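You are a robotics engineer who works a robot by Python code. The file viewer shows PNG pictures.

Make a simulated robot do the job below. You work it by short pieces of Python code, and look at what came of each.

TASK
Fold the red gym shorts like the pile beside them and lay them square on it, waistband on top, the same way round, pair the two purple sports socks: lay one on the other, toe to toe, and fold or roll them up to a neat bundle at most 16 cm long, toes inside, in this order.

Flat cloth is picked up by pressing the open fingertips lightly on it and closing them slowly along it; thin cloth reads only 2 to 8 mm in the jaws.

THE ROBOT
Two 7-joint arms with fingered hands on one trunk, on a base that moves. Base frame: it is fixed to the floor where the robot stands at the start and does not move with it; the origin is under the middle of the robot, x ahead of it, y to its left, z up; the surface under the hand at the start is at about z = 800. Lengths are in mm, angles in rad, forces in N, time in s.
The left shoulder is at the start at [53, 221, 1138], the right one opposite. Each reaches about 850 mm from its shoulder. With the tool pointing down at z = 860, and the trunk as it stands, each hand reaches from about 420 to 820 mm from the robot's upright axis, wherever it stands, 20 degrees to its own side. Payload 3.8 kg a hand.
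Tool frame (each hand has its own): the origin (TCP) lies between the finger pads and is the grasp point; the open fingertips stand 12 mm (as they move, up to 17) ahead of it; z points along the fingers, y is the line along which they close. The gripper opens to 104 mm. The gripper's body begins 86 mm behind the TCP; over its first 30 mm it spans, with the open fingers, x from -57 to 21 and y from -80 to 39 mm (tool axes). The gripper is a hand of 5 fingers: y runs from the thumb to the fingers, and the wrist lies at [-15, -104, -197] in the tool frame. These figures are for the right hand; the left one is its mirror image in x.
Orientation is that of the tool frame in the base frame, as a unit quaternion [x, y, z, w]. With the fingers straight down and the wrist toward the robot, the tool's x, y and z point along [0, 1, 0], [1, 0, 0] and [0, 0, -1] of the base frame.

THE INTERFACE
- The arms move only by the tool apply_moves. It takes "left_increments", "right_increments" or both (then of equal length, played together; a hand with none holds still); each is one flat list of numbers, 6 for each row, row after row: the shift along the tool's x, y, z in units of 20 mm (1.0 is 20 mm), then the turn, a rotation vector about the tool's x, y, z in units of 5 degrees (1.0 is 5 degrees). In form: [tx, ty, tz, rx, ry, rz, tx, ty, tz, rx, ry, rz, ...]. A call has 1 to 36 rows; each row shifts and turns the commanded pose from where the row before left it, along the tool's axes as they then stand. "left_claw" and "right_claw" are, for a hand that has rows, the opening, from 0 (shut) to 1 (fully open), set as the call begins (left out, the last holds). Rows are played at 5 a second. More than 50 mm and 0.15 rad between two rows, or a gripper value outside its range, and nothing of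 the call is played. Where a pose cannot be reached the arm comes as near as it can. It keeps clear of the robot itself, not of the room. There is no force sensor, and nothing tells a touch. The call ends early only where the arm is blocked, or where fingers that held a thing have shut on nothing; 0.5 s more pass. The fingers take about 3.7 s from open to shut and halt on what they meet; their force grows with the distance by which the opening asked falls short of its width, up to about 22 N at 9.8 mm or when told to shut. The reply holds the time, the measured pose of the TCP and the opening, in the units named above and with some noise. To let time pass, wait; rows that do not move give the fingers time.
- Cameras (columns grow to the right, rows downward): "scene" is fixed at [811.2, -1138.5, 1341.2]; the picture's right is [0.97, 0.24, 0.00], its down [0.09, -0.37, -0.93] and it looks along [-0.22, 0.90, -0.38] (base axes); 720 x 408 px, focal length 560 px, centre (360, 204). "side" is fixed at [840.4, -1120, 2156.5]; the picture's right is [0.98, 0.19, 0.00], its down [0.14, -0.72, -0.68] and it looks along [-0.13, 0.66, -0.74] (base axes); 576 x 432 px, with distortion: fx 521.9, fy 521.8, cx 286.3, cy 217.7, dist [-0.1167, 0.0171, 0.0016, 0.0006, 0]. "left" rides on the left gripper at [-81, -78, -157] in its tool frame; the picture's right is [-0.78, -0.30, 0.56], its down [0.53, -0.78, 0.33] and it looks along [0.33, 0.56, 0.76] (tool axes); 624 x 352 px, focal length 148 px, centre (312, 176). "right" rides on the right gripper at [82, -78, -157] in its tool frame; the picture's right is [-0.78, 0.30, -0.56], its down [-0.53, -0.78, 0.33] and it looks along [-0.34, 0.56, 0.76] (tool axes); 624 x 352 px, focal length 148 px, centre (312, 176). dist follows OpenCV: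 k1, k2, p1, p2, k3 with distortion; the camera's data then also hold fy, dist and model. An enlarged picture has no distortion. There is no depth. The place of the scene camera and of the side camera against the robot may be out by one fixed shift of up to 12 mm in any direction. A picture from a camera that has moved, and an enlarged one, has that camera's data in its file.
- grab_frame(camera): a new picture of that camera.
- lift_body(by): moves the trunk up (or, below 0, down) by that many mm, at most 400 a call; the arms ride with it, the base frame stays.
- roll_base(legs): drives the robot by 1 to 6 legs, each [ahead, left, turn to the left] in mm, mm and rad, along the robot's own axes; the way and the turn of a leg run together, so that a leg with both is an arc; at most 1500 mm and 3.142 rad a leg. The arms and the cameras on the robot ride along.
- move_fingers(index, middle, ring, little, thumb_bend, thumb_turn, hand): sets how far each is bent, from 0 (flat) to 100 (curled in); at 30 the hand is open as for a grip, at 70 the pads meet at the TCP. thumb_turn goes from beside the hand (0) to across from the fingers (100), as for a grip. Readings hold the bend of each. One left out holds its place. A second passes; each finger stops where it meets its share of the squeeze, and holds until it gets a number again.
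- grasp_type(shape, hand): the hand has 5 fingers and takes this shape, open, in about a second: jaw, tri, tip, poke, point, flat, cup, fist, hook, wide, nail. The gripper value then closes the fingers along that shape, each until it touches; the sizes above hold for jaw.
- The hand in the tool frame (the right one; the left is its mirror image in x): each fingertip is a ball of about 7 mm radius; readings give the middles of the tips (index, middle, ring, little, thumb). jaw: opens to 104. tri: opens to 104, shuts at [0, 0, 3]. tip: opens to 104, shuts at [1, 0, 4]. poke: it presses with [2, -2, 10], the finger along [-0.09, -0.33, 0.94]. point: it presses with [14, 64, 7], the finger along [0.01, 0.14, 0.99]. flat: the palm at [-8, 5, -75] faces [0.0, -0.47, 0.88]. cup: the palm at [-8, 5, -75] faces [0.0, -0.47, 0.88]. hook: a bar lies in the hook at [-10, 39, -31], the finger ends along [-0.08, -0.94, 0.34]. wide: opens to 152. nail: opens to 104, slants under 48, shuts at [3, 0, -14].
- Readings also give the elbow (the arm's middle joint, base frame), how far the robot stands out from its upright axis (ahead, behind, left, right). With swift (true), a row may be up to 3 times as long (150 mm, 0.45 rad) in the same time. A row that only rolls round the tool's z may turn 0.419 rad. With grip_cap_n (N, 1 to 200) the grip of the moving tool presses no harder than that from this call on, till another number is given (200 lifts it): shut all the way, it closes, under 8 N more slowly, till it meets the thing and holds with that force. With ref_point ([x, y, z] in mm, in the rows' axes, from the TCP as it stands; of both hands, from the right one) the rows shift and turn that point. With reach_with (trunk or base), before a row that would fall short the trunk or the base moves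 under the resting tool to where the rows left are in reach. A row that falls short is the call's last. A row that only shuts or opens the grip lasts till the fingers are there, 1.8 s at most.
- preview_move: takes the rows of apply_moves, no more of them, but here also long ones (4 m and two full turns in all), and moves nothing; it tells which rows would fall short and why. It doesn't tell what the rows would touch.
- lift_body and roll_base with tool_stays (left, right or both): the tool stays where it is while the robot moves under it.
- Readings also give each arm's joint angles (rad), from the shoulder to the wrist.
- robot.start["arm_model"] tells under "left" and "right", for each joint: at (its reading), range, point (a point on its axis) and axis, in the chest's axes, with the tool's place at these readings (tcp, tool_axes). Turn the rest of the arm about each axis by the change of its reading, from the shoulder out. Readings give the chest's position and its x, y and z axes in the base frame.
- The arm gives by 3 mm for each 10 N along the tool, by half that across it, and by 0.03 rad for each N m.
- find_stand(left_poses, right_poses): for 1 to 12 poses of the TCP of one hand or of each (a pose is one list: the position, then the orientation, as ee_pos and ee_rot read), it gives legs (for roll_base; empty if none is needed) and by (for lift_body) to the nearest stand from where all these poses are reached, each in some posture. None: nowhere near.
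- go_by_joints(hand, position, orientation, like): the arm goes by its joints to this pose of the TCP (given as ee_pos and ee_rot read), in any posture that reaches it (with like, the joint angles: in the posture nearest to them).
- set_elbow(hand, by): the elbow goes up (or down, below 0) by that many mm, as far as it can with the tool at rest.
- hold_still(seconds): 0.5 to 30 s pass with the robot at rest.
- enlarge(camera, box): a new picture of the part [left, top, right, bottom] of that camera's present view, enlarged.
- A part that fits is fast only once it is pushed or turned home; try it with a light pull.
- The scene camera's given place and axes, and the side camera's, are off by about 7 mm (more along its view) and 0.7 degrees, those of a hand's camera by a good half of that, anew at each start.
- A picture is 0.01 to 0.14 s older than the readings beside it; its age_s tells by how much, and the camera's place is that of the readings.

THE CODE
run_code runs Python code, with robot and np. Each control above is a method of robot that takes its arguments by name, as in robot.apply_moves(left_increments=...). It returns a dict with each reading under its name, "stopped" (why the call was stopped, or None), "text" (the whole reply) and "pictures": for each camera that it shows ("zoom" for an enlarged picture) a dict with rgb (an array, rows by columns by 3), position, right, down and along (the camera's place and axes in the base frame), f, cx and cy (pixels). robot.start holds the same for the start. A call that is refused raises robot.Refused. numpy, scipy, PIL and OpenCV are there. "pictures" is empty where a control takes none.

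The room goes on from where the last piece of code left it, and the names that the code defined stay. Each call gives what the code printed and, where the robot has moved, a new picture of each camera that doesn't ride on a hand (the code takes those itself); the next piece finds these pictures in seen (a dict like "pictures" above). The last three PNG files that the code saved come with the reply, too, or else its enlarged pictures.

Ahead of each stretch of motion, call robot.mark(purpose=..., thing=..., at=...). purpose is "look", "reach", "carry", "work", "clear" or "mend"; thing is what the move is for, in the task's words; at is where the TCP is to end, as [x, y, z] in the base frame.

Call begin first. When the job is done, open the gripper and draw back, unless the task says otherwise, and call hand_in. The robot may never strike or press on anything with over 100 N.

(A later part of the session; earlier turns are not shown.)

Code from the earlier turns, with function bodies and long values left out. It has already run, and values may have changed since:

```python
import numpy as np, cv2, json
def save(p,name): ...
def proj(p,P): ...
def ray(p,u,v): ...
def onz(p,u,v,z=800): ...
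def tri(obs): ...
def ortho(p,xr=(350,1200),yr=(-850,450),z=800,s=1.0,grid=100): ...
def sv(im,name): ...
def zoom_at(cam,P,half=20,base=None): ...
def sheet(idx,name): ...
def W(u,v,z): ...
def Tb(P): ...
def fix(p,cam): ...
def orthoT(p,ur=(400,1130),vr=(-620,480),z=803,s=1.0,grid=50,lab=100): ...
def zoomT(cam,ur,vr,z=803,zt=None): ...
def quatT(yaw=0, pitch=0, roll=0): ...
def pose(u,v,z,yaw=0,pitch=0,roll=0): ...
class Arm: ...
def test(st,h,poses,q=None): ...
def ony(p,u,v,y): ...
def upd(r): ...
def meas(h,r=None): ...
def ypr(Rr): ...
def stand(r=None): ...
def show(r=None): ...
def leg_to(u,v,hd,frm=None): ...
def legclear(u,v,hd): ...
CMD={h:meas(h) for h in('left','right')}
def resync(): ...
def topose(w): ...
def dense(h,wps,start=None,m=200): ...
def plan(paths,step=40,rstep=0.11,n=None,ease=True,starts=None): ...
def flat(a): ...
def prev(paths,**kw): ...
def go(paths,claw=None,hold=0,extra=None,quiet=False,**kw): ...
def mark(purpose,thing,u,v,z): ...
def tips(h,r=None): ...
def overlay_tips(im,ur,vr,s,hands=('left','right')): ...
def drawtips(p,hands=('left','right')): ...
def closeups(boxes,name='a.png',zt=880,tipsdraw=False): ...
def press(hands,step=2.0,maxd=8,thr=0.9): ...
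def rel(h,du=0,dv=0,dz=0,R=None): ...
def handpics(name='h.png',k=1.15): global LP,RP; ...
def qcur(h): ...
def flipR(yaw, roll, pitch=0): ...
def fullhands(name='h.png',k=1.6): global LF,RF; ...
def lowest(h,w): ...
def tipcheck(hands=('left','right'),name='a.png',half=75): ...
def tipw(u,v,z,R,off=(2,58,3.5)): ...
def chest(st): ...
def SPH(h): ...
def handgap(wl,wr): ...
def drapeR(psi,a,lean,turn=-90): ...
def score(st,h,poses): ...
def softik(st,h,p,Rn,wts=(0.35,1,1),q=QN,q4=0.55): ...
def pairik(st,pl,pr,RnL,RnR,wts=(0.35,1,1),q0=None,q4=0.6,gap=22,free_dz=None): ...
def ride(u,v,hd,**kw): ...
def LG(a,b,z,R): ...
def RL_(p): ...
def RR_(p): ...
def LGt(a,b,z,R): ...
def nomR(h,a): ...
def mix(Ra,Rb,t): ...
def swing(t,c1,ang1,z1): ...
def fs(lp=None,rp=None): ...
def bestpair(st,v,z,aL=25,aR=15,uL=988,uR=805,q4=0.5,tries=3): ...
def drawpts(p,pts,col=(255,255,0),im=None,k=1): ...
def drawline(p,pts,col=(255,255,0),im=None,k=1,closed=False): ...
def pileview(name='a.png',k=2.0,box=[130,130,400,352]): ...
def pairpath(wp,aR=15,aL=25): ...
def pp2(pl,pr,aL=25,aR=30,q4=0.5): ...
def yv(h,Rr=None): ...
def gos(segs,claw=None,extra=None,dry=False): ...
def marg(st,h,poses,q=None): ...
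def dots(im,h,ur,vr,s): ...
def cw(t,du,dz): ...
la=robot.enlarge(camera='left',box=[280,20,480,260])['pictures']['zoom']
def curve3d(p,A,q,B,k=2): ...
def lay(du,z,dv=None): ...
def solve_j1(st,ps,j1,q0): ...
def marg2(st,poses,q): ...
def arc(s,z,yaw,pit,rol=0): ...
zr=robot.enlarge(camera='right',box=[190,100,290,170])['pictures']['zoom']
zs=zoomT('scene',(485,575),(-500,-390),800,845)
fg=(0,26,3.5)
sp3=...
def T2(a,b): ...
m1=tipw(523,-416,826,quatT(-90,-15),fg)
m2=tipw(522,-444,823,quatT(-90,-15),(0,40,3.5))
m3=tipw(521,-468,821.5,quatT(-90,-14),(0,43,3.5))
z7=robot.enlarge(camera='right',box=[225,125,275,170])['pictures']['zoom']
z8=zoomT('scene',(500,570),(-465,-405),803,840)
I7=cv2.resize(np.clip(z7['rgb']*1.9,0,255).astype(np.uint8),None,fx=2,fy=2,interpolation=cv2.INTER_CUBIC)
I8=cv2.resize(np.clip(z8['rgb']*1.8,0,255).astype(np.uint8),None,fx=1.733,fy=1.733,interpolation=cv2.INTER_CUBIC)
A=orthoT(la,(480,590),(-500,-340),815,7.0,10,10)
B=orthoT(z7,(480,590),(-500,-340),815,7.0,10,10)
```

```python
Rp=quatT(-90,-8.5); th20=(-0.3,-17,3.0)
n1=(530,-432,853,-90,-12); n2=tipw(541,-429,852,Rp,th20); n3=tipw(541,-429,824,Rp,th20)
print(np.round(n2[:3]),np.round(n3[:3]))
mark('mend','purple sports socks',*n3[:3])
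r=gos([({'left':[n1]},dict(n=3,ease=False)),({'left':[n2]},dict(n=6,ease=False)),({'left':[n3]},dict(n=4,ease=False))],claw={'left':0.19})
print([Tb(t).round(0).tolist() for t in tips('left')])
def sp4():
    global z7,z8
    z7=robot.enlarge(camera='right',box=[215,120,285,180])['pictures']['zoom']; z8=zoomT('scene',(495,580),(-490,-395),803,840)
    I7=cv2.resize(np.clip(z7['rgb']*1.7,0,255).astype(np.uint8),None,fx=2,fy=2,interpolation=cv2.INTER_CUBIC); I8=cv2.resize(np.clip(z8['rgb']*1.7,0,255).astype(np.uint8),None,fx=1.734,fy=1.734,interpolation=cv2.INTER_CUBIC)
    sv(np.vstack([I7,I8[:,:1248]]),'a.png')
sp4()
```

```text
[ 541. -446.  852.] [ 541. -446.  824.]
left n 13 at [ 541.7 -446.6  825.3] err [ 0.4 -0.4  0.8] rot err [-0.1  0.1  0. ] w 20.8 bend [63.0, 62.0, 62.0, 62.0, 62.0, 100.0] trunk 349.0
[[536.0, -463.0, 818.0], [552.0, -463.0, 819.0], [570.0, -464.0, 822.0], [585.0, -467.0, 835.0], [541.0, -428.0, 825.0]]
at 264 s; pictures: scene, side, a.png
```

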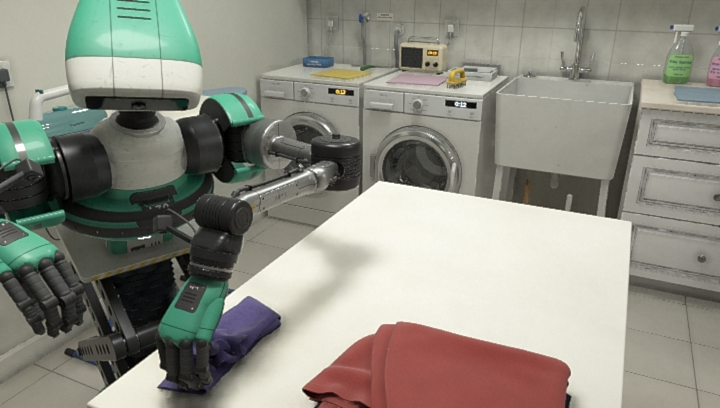

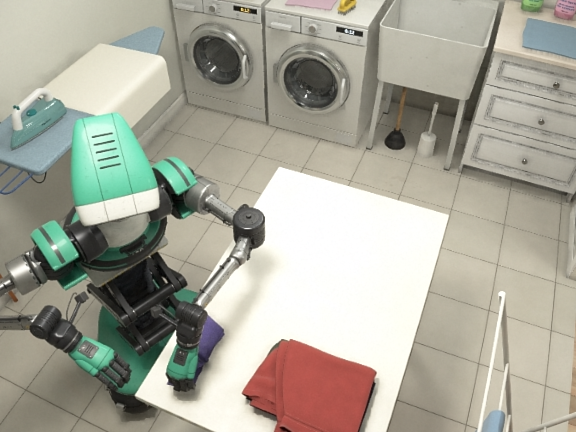

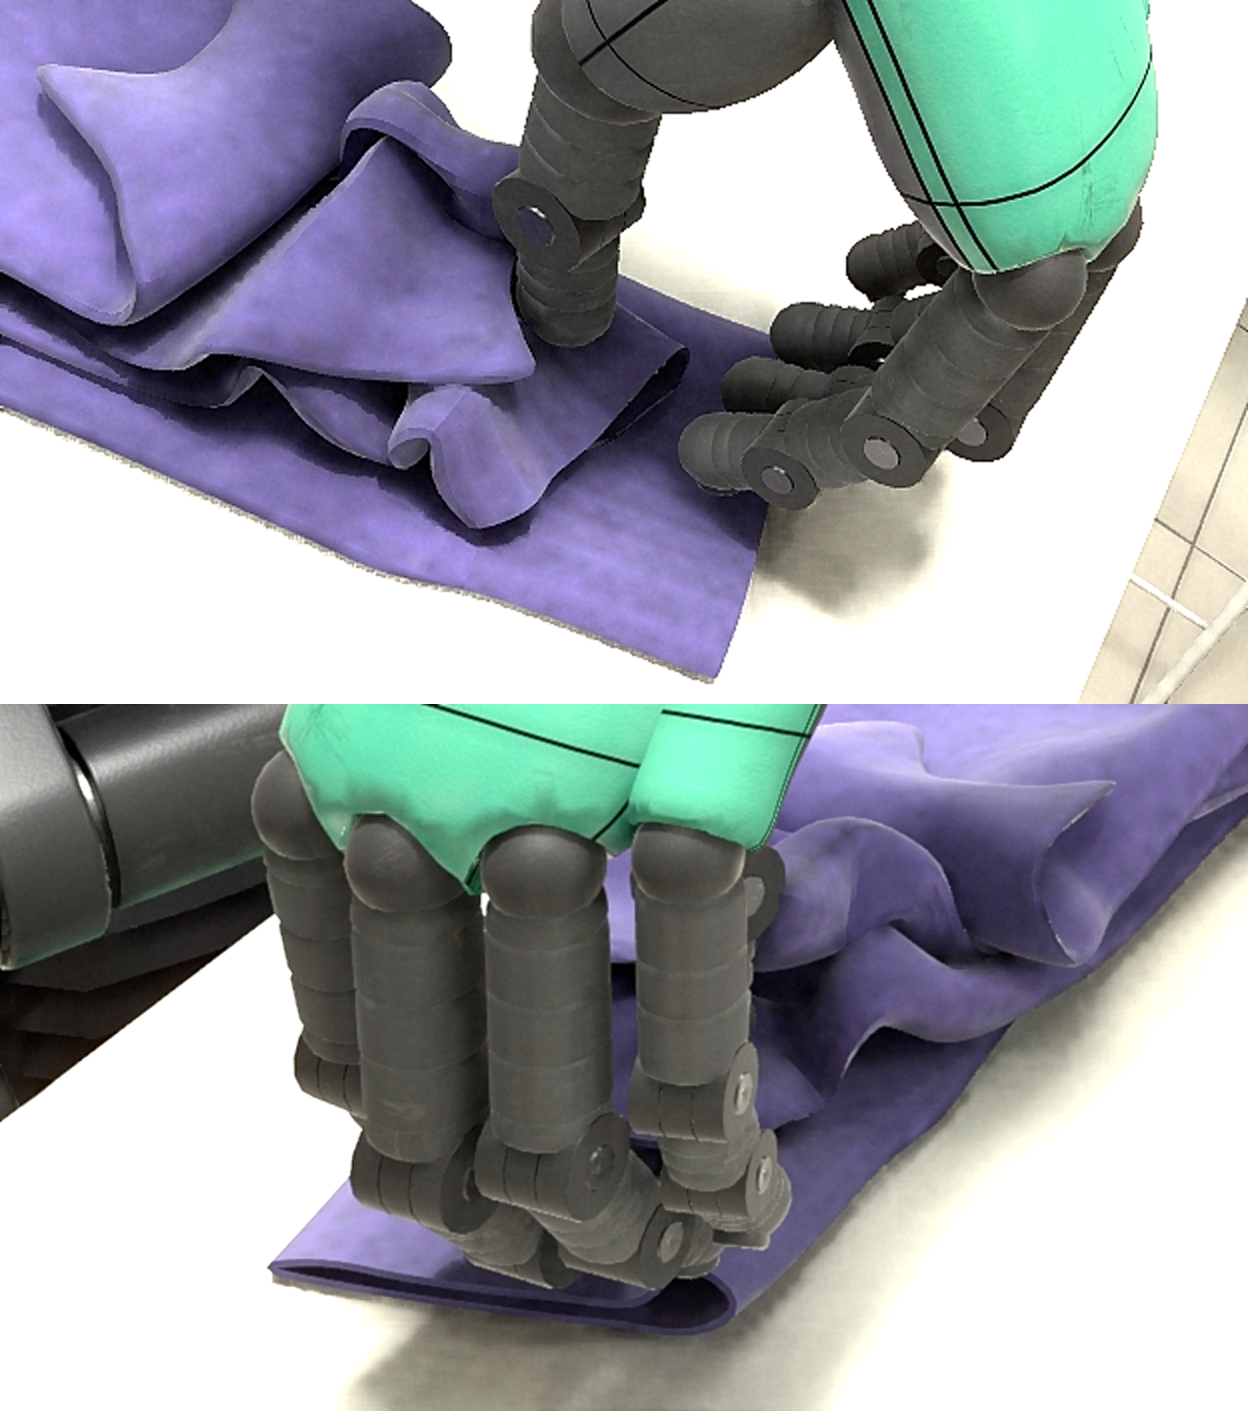

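```python
r=go({'left':[rel('left',0,2,-1.5,quatT(-90,-5))]},claw={'left':0},n=4,hold=3,ease=False)
r=go({'left':[rel('left',0,-12,3),rel('left',0,-30,2)]},n=6,ease=False)
sp4()
```

```text
left n 7 at [ 541.5 -444.9  824.6] err [ 0.2 -0.7  1.6] rot err [0.  0.2 0.1] w 0.0 bend [68.0, 71.0, 72.0, 71.0, 70.0, 100.0] trunk 349.0
left n 6 at [ 540.8 -474.7  826.5] err [-0.5 -0.5  1.5] rot err [ 0.1  0.2 -0.1] w 0.0 bend [70.0, 71.0, 71.0, 71.0, 71.0, 100.0] trunk 349.0
at 268 s; pictures: scene, side, a.png
```

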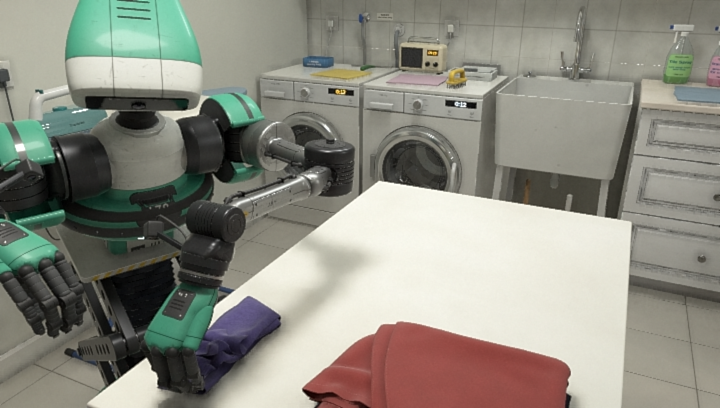

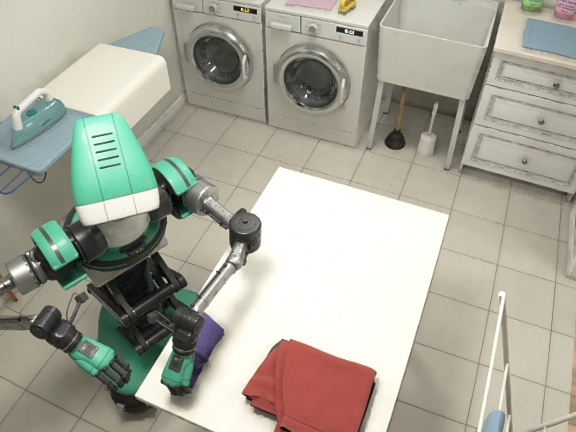

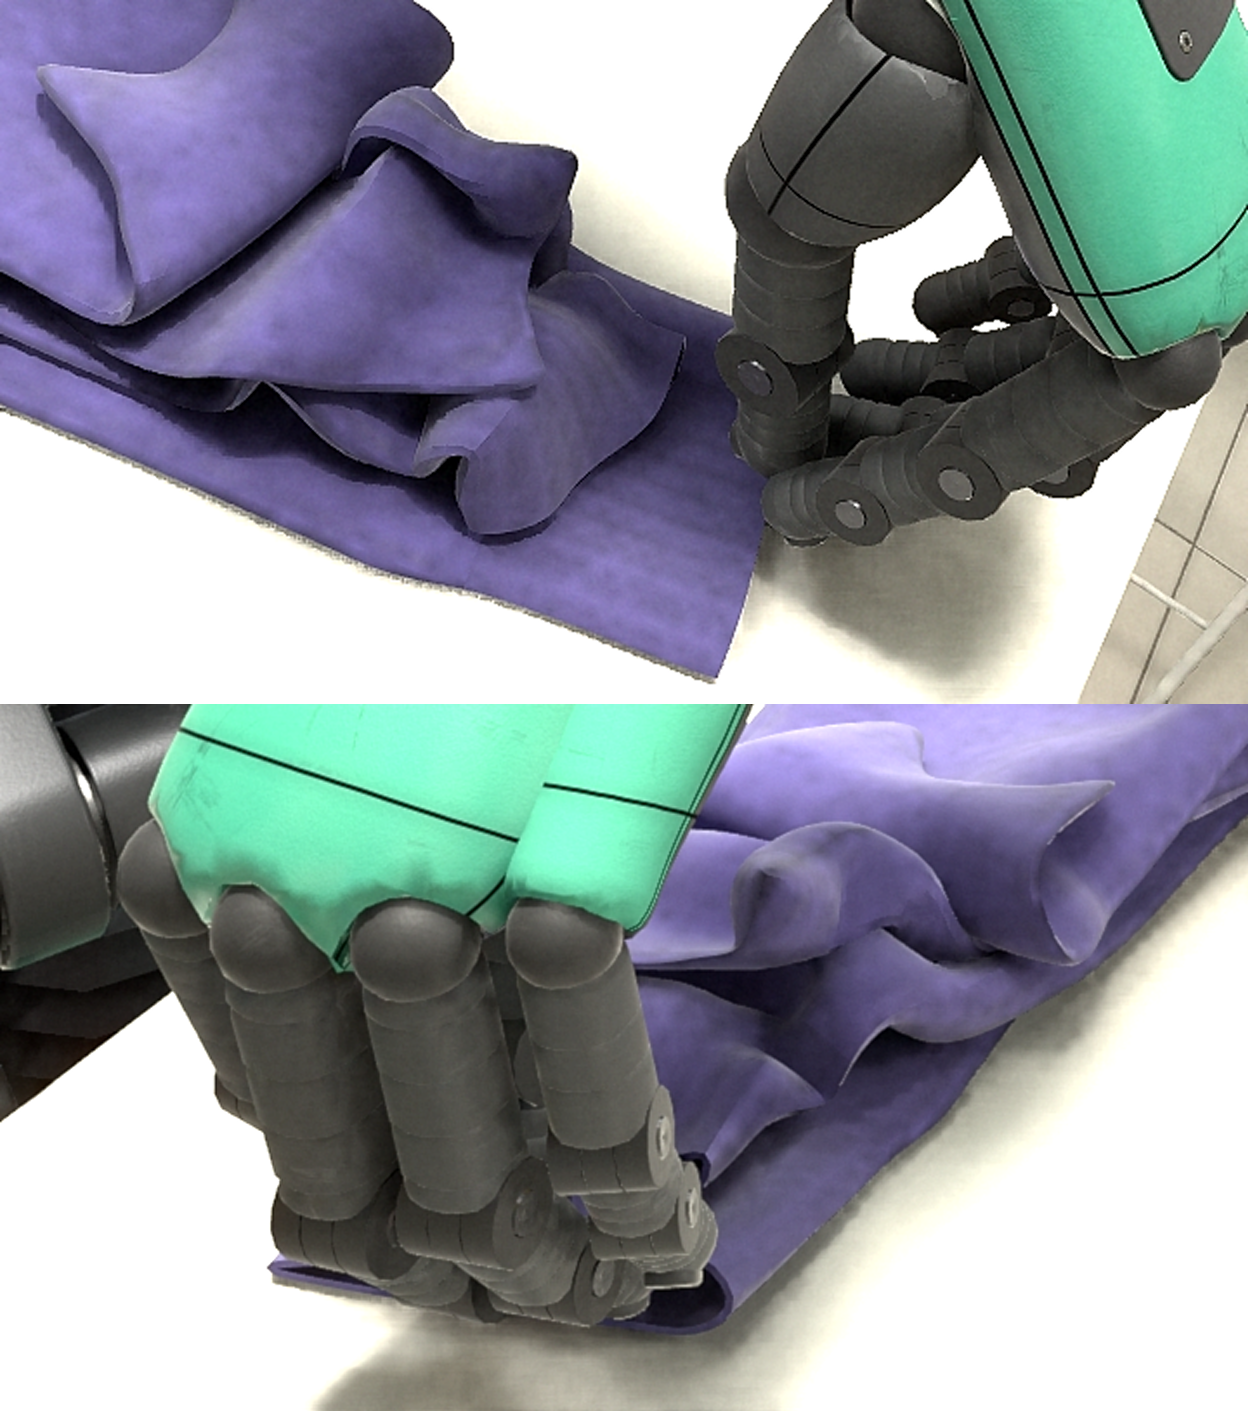

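```python
PL=[(541,-470,862,-90,-4),(538,-390,895,-100,2),(536,-290,868,-112,8)]
r=prev({'left':PL},step=32,rstep=0.1)
if 'every row' in r['text']:
    mark('reach','purple sports socks',536,-290,868)
    r=go({'left':PL},claw={'left':0.42},step=32,rstep=0.1)
    la=robot.enlarge(camera='left',box=[250,110,470,310])['pictures']['zoom']
    A=orthoT(la,(450,620),(-520,-220),808,4.0,10,50); dots(A,'left',(450,620),(-520,-220),4)
    pb=zoomT('side',(450,620),(-510,-230),800,850); pa=zoomT('scene',(450,620),(-510,-230),800,850)
    sv(A,'a.png'); sv(cv2.resize(np.clip(pa['rgb']*1.3,0,255).astype(np.uint8),None,fx=1.8,fy=1.8,interpolation=cv2.INTER_CUBIC),'b.png')
    ra=robot.enlarge(camera='right',box=[140,50,330,190])['pictures']['zoom']; sv(cv2.resize(np.clip(ra['rgb']*1.3,0,255).astype(np.uint8),None,fx=2,fy=2,interpolation=cv2.INTER_CUBIC),'c.png')
```

```text
10 rows: every row is in reach
left fingertips at the last pose, as now bent (base frame): [[455.0, -396.0, 866.0], [471.0, -404.0, 866.0], [485.0, -414.0, 869.0], [496.0, -422.0, 882.0], [467.0, -393.0, 867.0]]
left n 10 at [ 535.7 -290.4  869.3] err [-0.3 -0.4  1.3] rot err [ 0.2 -0.1 -0. ] w 43.7 bend [53.0, 53.0, 53.0, 53.0, 52.0, 100.0] trunk 349.0
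at 270 s; pictures: scene, side, a.png, b.png, c.png
```

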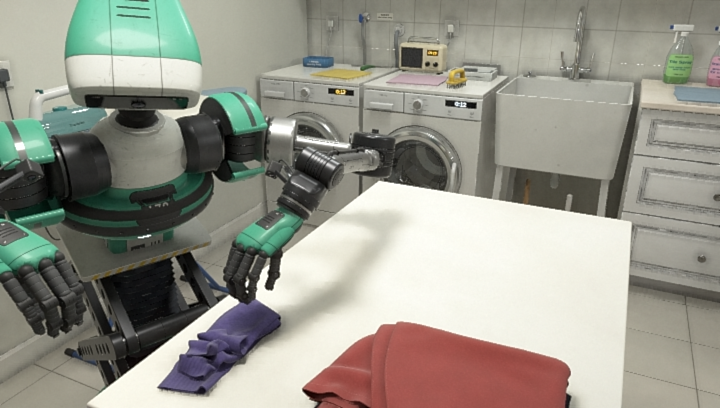

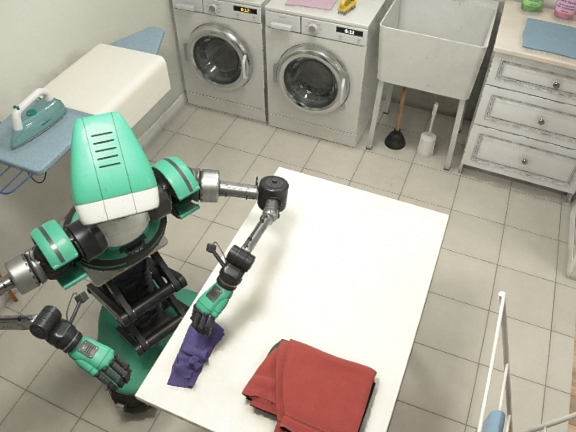

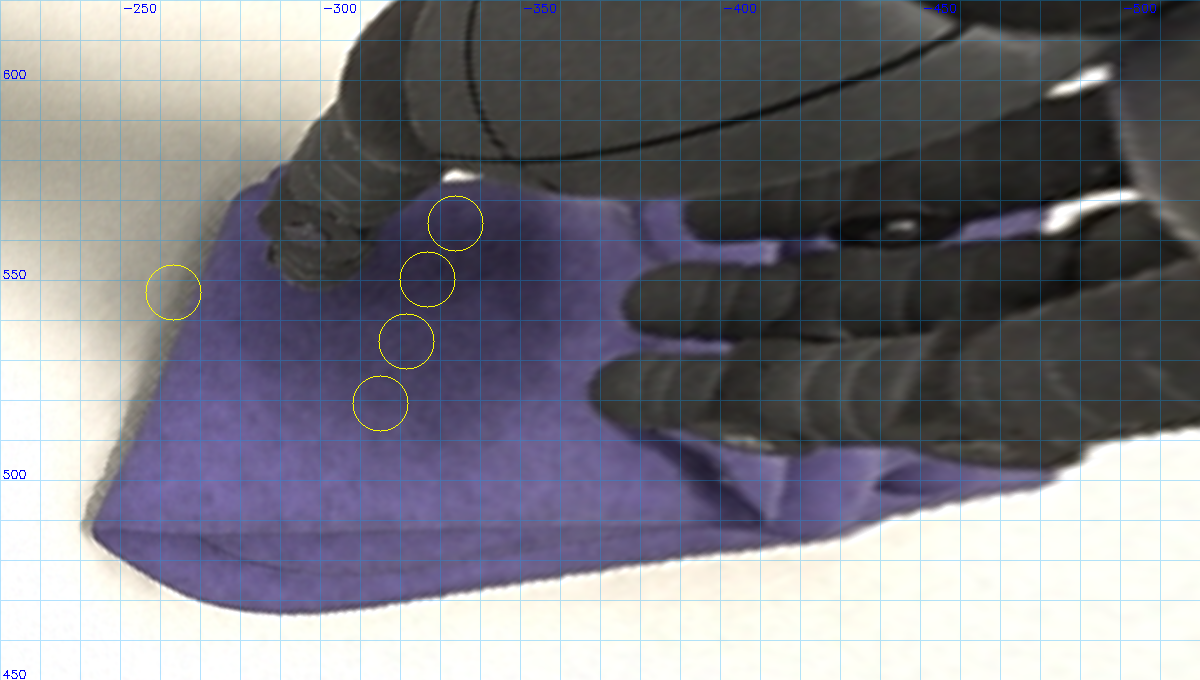

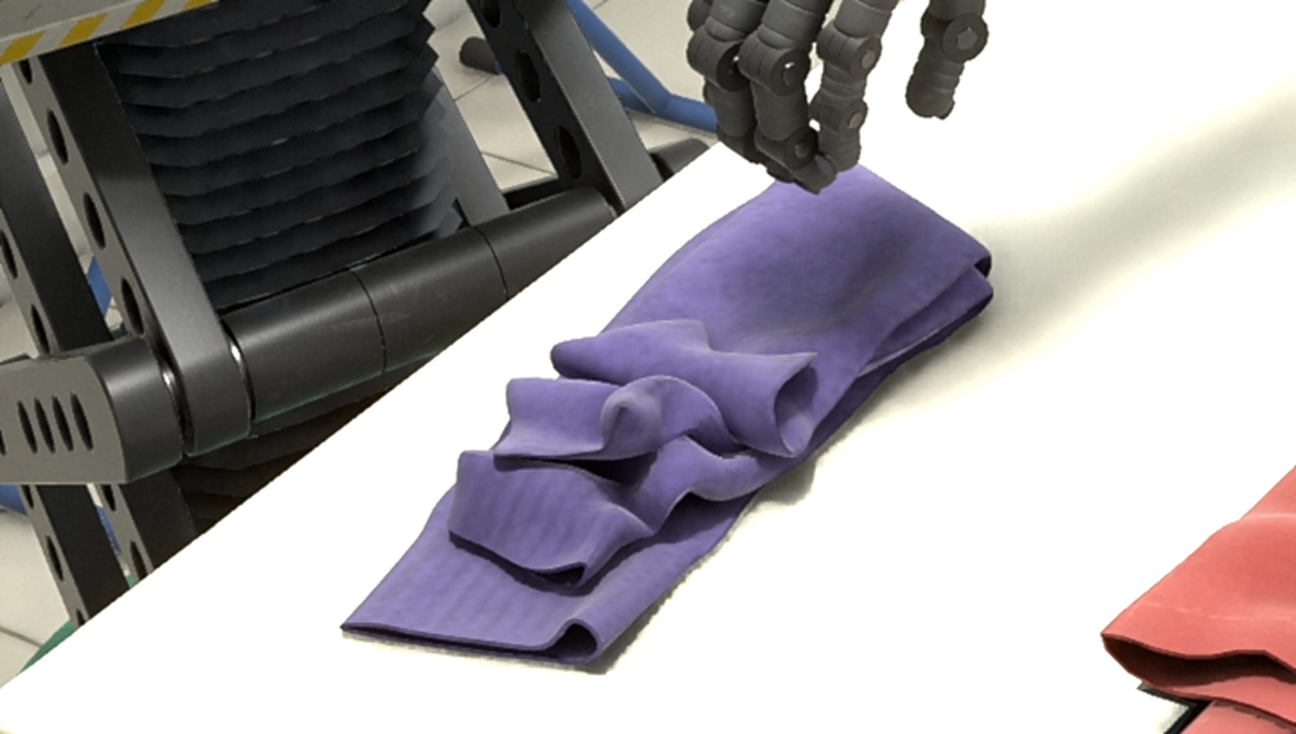

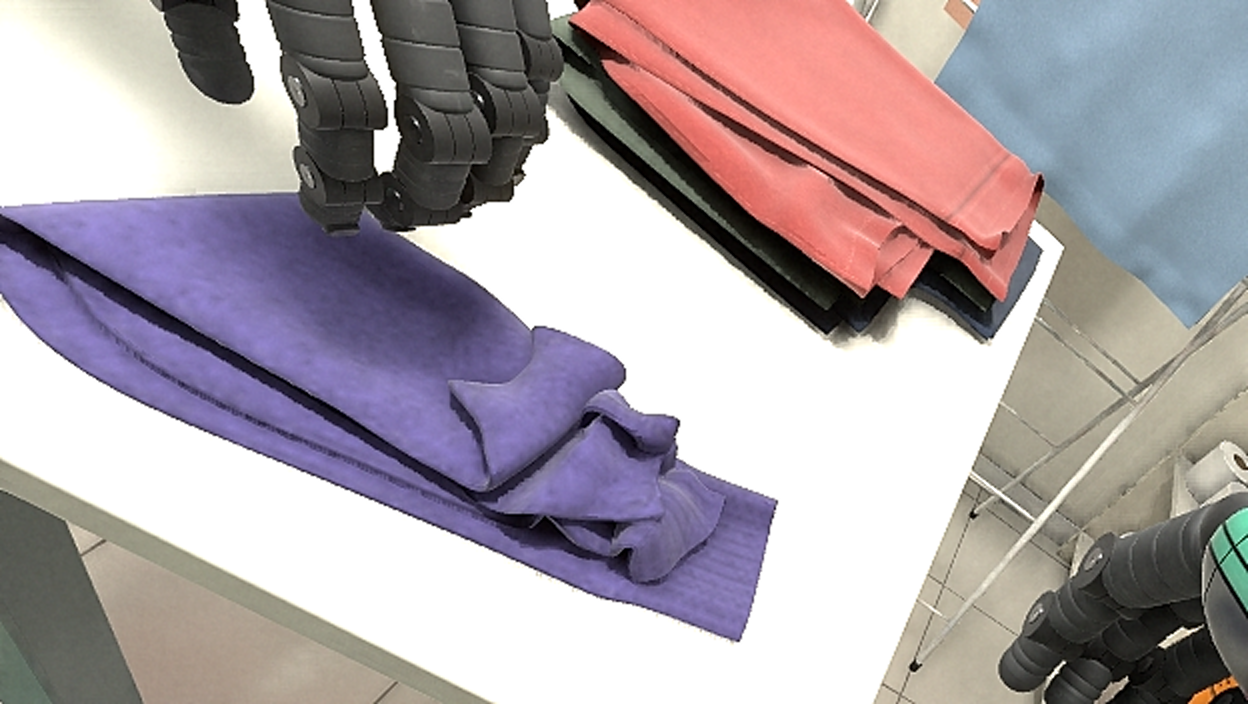

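```python
Rg=quatT(-113,10); th44=(-0.3,-29.5,3.0)
g=tipw(537,-249.5,815,Rg,th44); print(np.round(g[:3]))
mark('reach','purple sports socks',*g[:3])
r=go({'left':[tipw(538,-247,838,Rg,th44),g]},step=16)
press(['left'],step=2.0,maxd=6,thr=0.8)
closeups([((480,590),(-330,-230))],'b.png',zt=850)
la=robot.enlarge(camera='left',box=[270,150,420,270])['pictures']['zoom']; sv(cv2.resize(np.clip(la['rgb']*1.25,0,255).astype(np.uint8),None,fx=1.8,fy=1.8,interpolation=cv2.INTER_CUBIC),'a.png')
print([Tb(t).round(0).tolist() for t in tips('left')])
```

```text
[ 526. -276.  823.]
left n 6 at [ 525.9 -276.4  824.6] err [-0.3 -0.5  1.5] rot err [ 0.1 -0.1  0.1] w 43.7 bend [53.0, 53.0, 53.0, 53.0, 52.0, 100.0] trunk 349.0
left z 822.8 give 0.2 rot [ 0.1 -0.1  0.1] w 43.8 [53.0, 53.0, 53.0, 53.0, 52.0, 100.0]
left z 820.8 give 0.2 rot [ 0.1 -0.   0.1] w 43.8 [53.0, 53.0, 53.0, 53.0, 52.0, 100.0]
left z 820.1 give 1.5 rot [ 0.2 -0.2 -0. ] w 42.8 [53.0, 53.0, 53.0, 53.0, 54.0, 100.0]
[[509.0, -301.0, 821.0], [524.0, -308.0, 821.0], [540.0, -313.0, 824.0], [554.0, -320.0, 837.0], [538.0, -250.0, 813.0]]
at 274 s; pictures: scene, side, b.png, a.png
```

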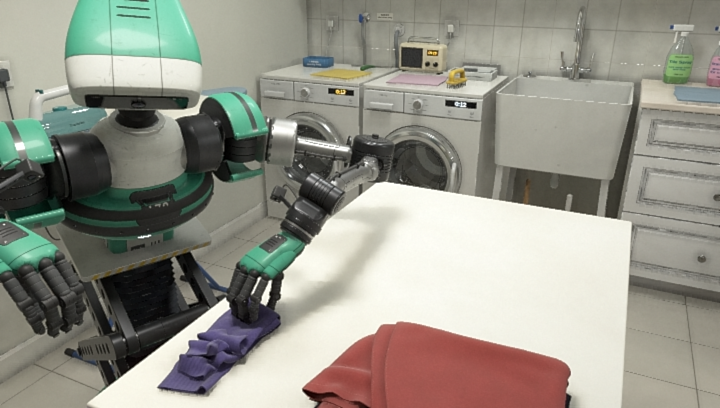

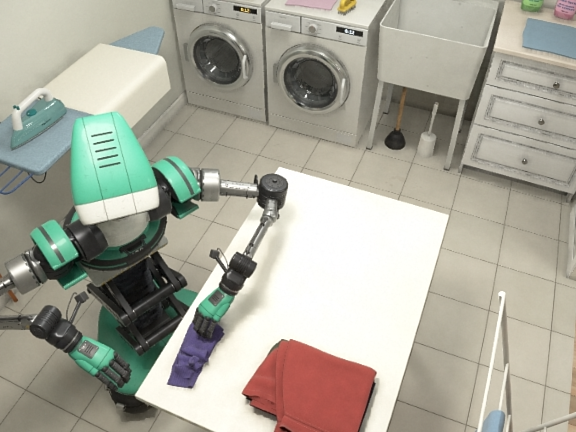

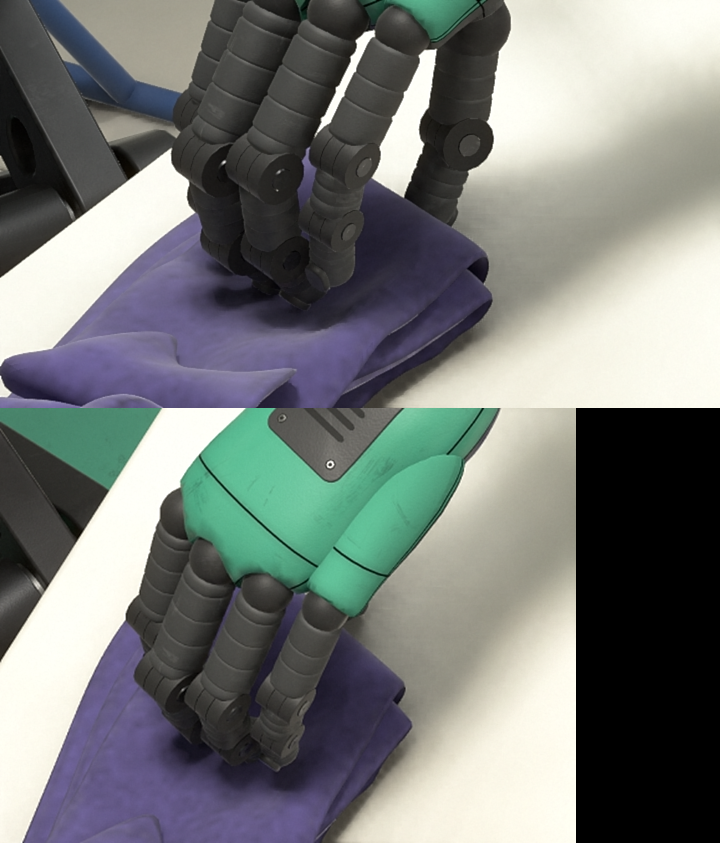

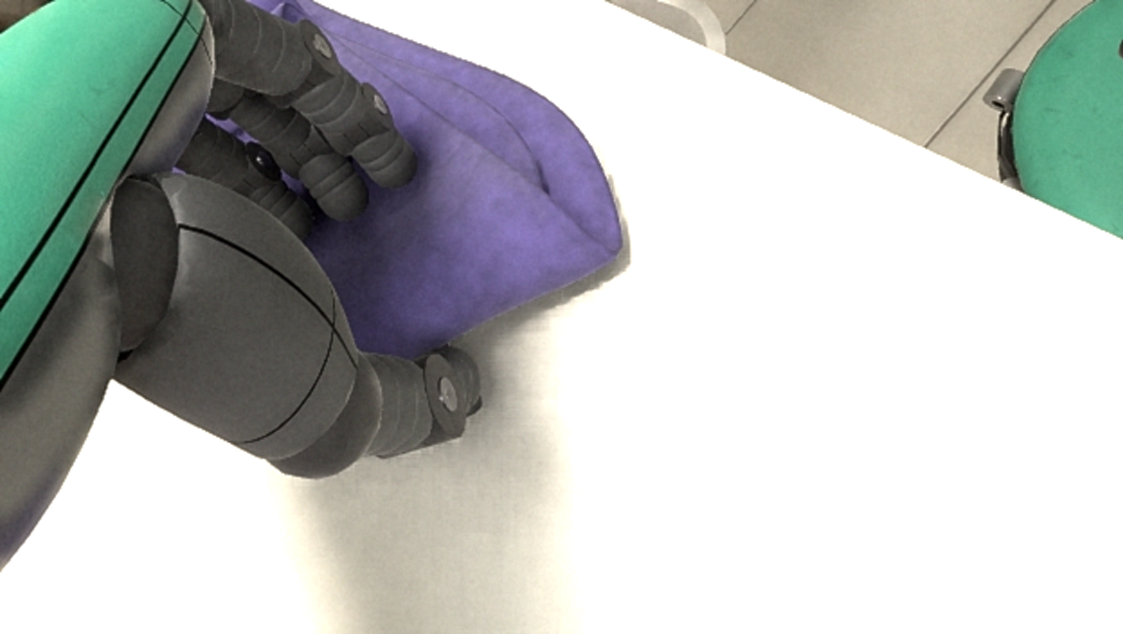

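```python
d=np.array([np.cos(np.radians(-113)),np.sin(np.radians(-113))])
mark('work','purple sports socks',518,-295,820)
r=go({'left':[rel('left',*(d*20),2.0,quatT(-113,15))]},claw={'left':0},n=8,hold=3,ease=False)
closeups([((470,590),(-340,-240))],'b.png',zt=860)
la=robot.enlarge(camera='left',box=[270,150,420,270])['pictures']['zoom']; sv(cv2.resize(np.clip(la['rgb']*1.25,0,255).astype(np.uint8),None,fx=1.8,fy=1.8,interpolation=cv2.INTER_CUBIC),'a.png')
ra=robot.enlarge(camera='right',box=[140,50,330,190])['pictures']['zoom']; sv(cv2.resize(np.clip(ra['rgb']*1.3,0,255).astype(np.uint8),None,fx=2,fy=2,interpolation=cv2.INTER_CUBIC),'c.png')
```

```text
left n 11 at [ 517.9 -295.1  821. ] err [-0.4 -0.8  1.9] rot err [ 0.1 -0.   0. ] w 0.0 bend [68.0, 70.0, 72.0, 72.0, 68.0, 100.0] trunk 349.0
at 277 s; pictures: scene, side, b.png, a.png, c.png
```

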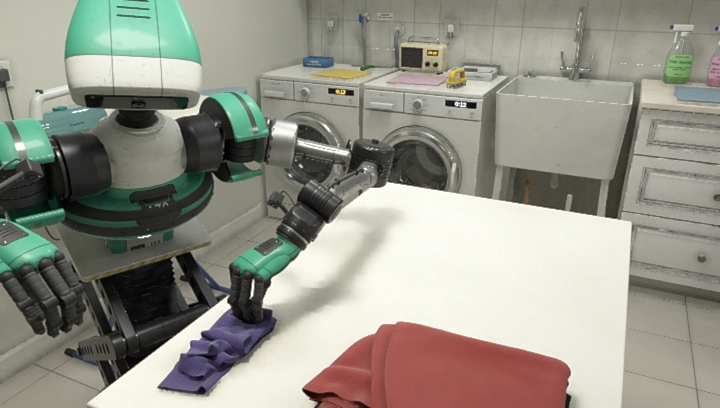

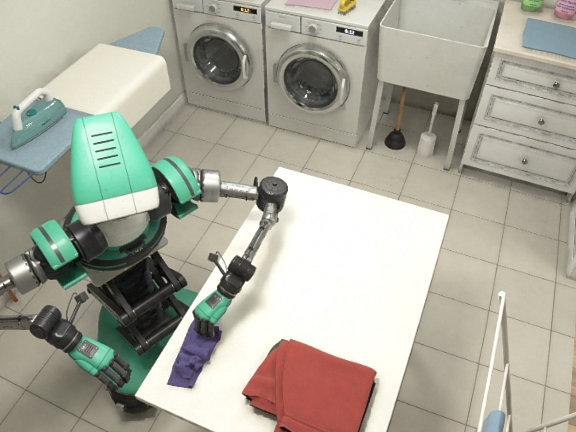

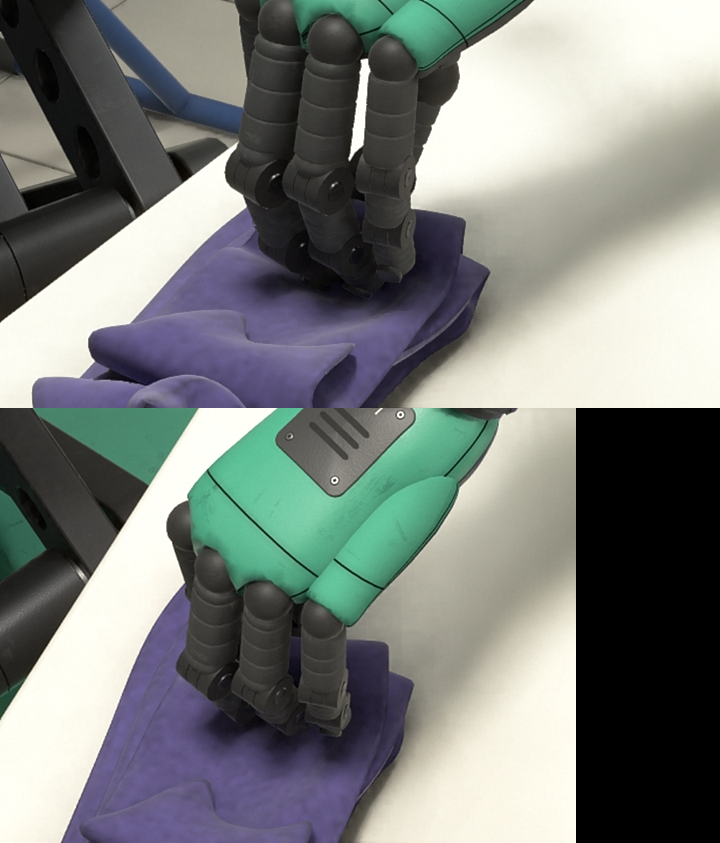

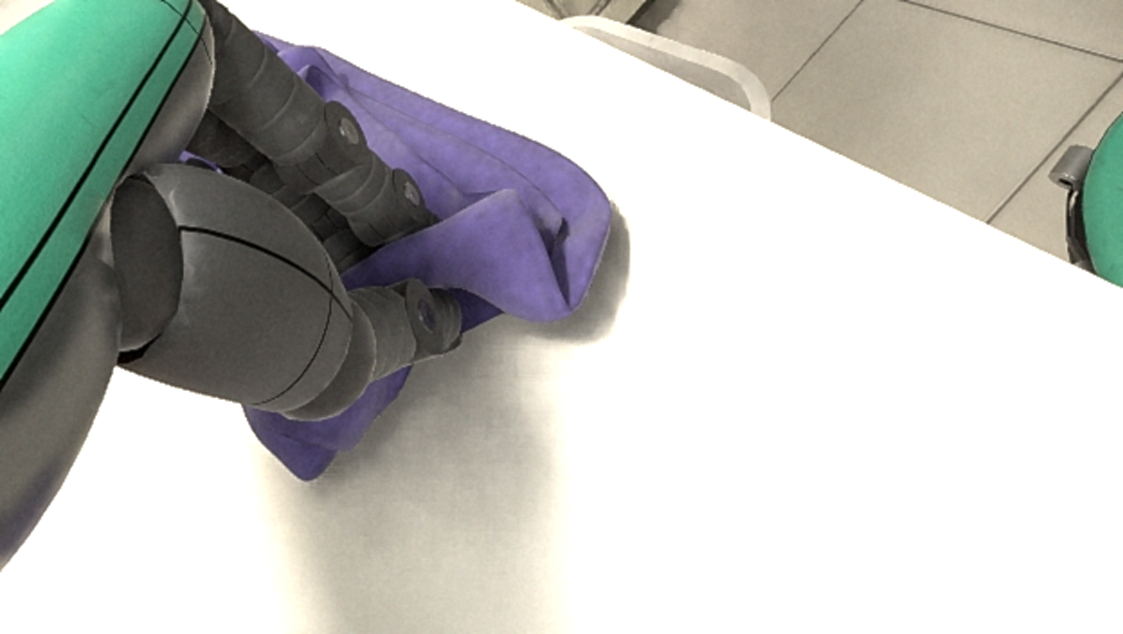

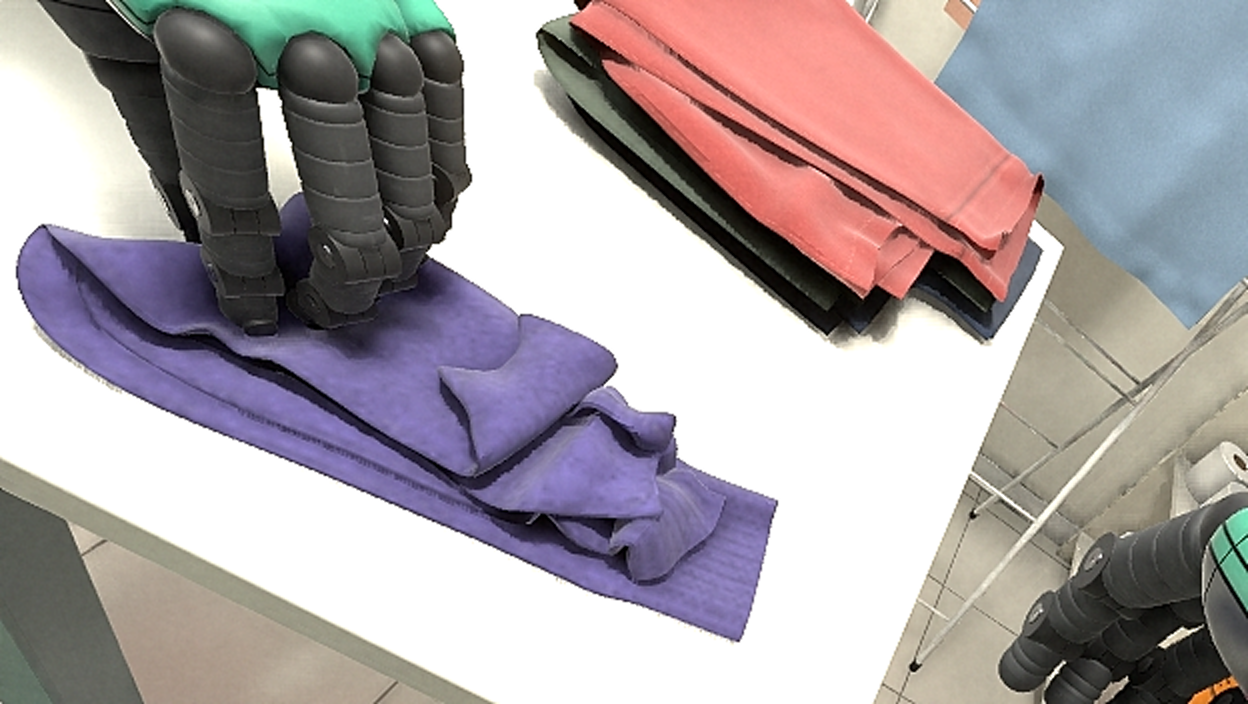

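```python
PL=[(518,-301,852,-111,13,0),(521,-330,890,-102,5,-4),(526,-378,908,-88,-6,-6)]
PL2=[(530,-422,896,-76,-16,-4),(532,-450,868,-68,-22,0)]
wr=tuple(Tb(CMD['right'][0]))+(CMD['right'][1],)
print([round(handgap(w,wr)) for w in PL+PL2+[(540,-510,860,-70,12)]])
r=prev({'left':PL+PL2},step=18,rstep=0.09)
def sp5():
    global pa,pb,ra,la
    pa=zoomT('scene',(460,600),(-520,-310),800,900); pb=zoomT('side',(460,600),(-520,-310),800,880)
    ra=robot.enlarge(camera='right',box=[170,50,320,190])['pictures']['zoom']; la=robot.enlarge(camera='left',box=[264,130,444,290])['pictures']['zoom']
    sv(cv2.resize(np.clip(pa['rgb']*1.3,0,255).astype(np.uint8),None,fx=1.7,fy=1.7,interpolation=cv2.INTER_CUBIC),'a.png')
    sv(cv2.resize(np.clip(pb['rgb']*1.3,0,255).astype(np.uint8),None,fx=1.6,fy=1.6,interpolation=cv2.INTER_CUBIC),'b.png')
    sv(cv2.resize(np.clip(np.vstack([la['rgb'],ra['rgb']])*1.3,0,255).astype(np.uint8),None,fx=1.8,fy=1.8,interpolation=cv2.INTER_CUBIC),'c.png')
if 'every row' in r['text']:
    mark('work','purple sports socks',*PL2[0][:3])
    r=go({'left':PL+PL2[:1]},step=18,rstep=0.09); sp5()
```

```text
[210, 175, 131, 99, 53, 69]
16 rows: every row is in reach
left fingertips at the last pose, as now bent (base frame): [[421.0, -554.0, 863.0], [438.0, -552.0, 862.0], [453.0, -547.0, 869.0], [470.0, -550.0, 879.0], [423.0, -536.0, 871.0]]
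left n 14 at [ 529.8 -422.7  896. ] err [-0.2 -0.7  0. ] rot err [-0.1  0.1  0.2] w 0.0 bend [69.0, 70.0, 71.0, 72.0, 68.0, 100.0] trunk 349.0
at 280 s; pictures: scene, side, a.png, b.png, c.png
```

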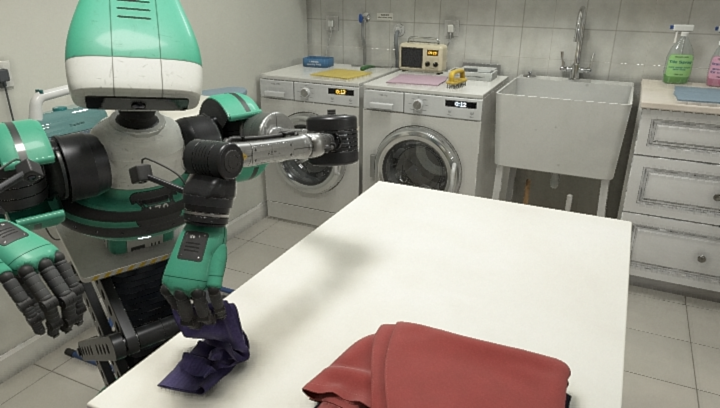

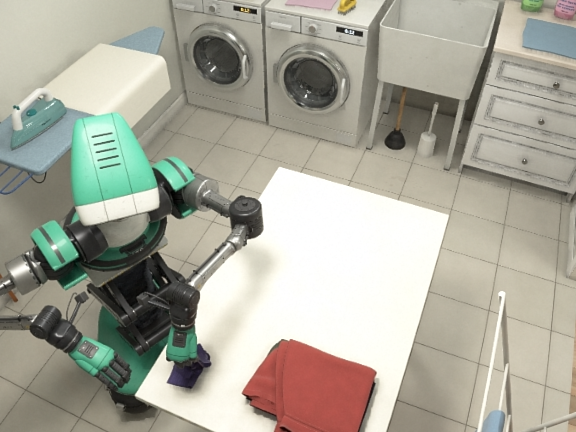

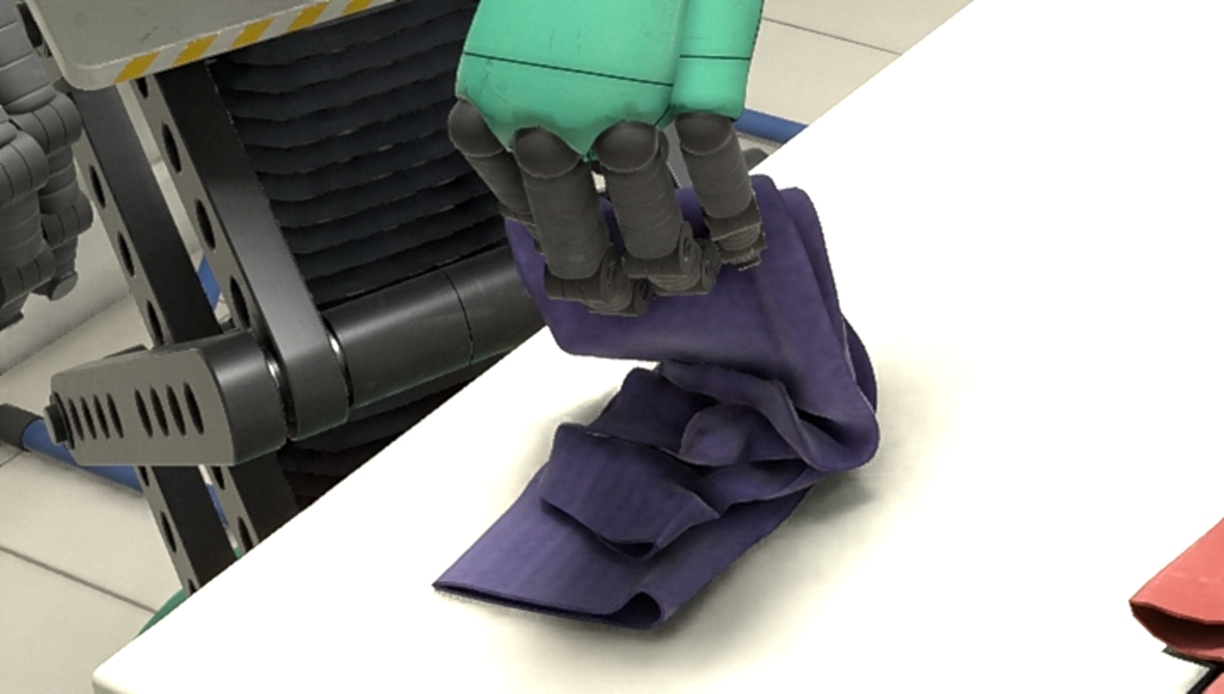

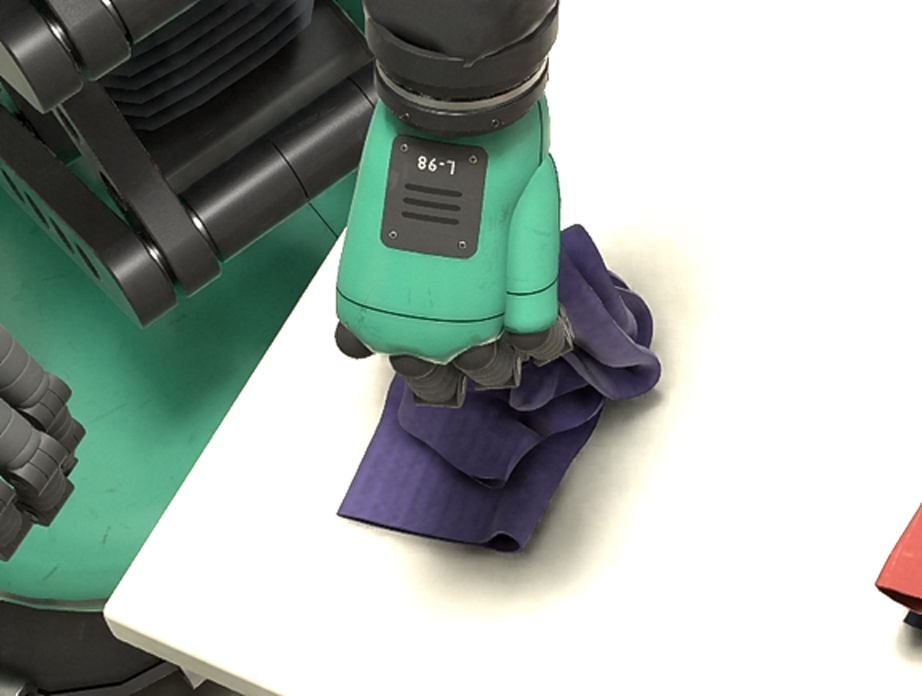

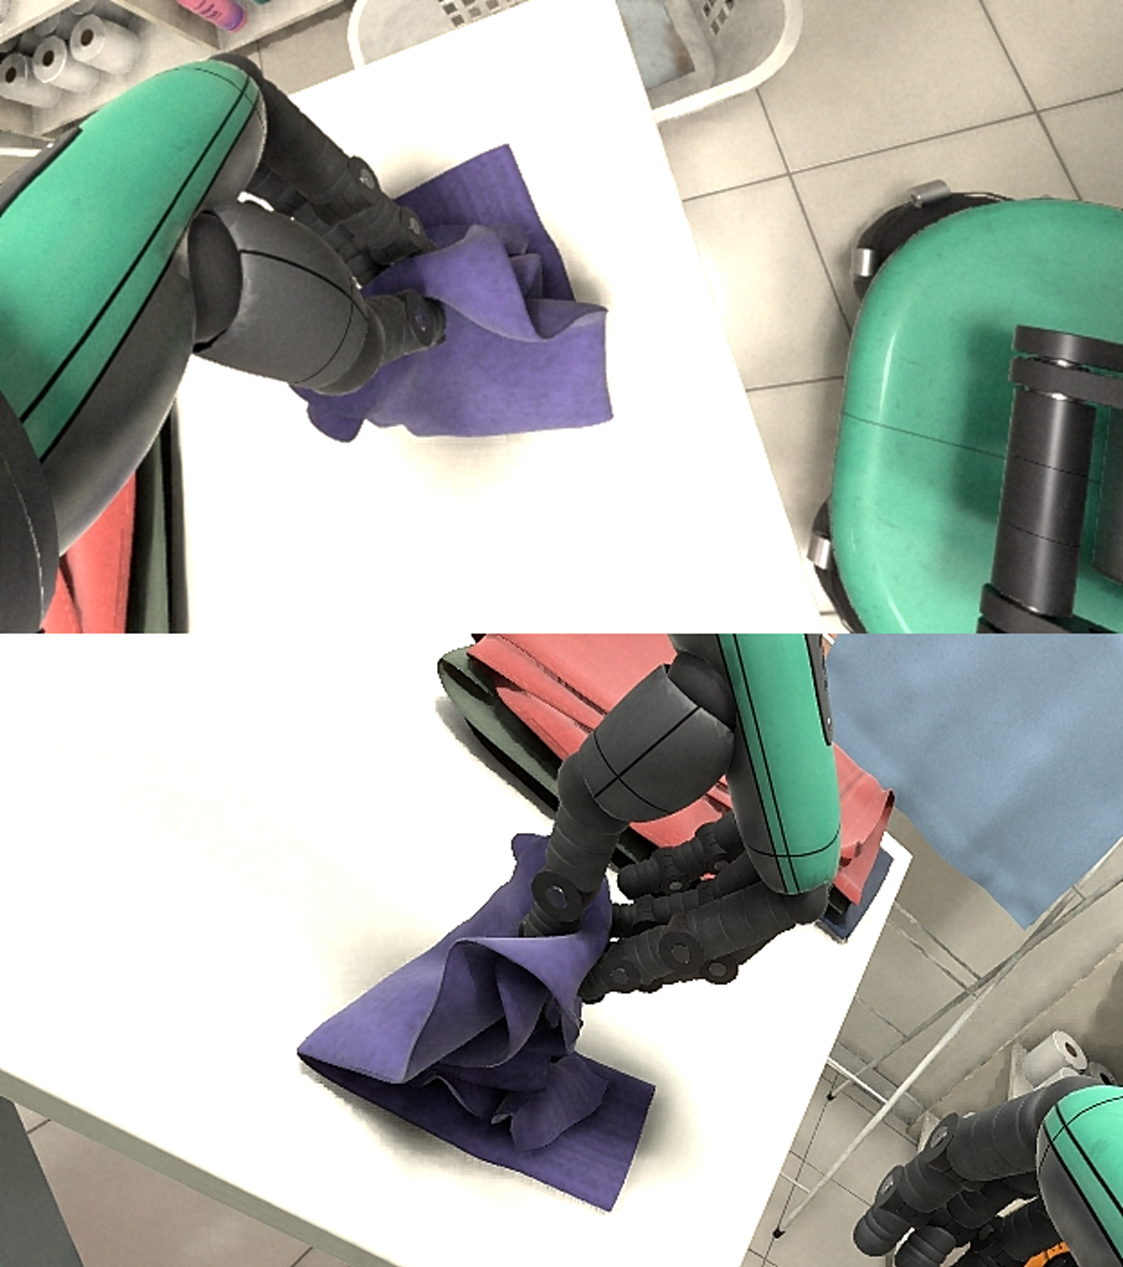

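```python
PL=[(533,-448,882,-72,-20,-2),(535,-468,862,-70,-24,0)]
r=prev({'left':PL},step=12,rstep=0.09)
if 'every row' in r['text']:
    mark('work','purple sports socks',*PL[-1][:3])
    r=go({'left':PL},step=12,rstep=0.09); sp5()
```

```text
7 rows: every row is in reach
left fingertips at the last pose, as now bent (base frame): [[420.0, -572.0, 858.0], [437.0, -570.0, 856.0], [453.0, -566.0, 862.0], [469.0, -570.0, 873.0], [425.0, -554.0, 865.0]]
left n 7 at [ 535.3 -468.3  862.3] err [ 0.3 -0.3  0.3] rot err [-0.2  0.1  0.2] w 0.0 bend [69.0, 70.0, 71.0, 72.0, 68.0, 100.0] trunk 349.0
at 282 s; pictures: scene, side, a.png, b.png, c.png
```

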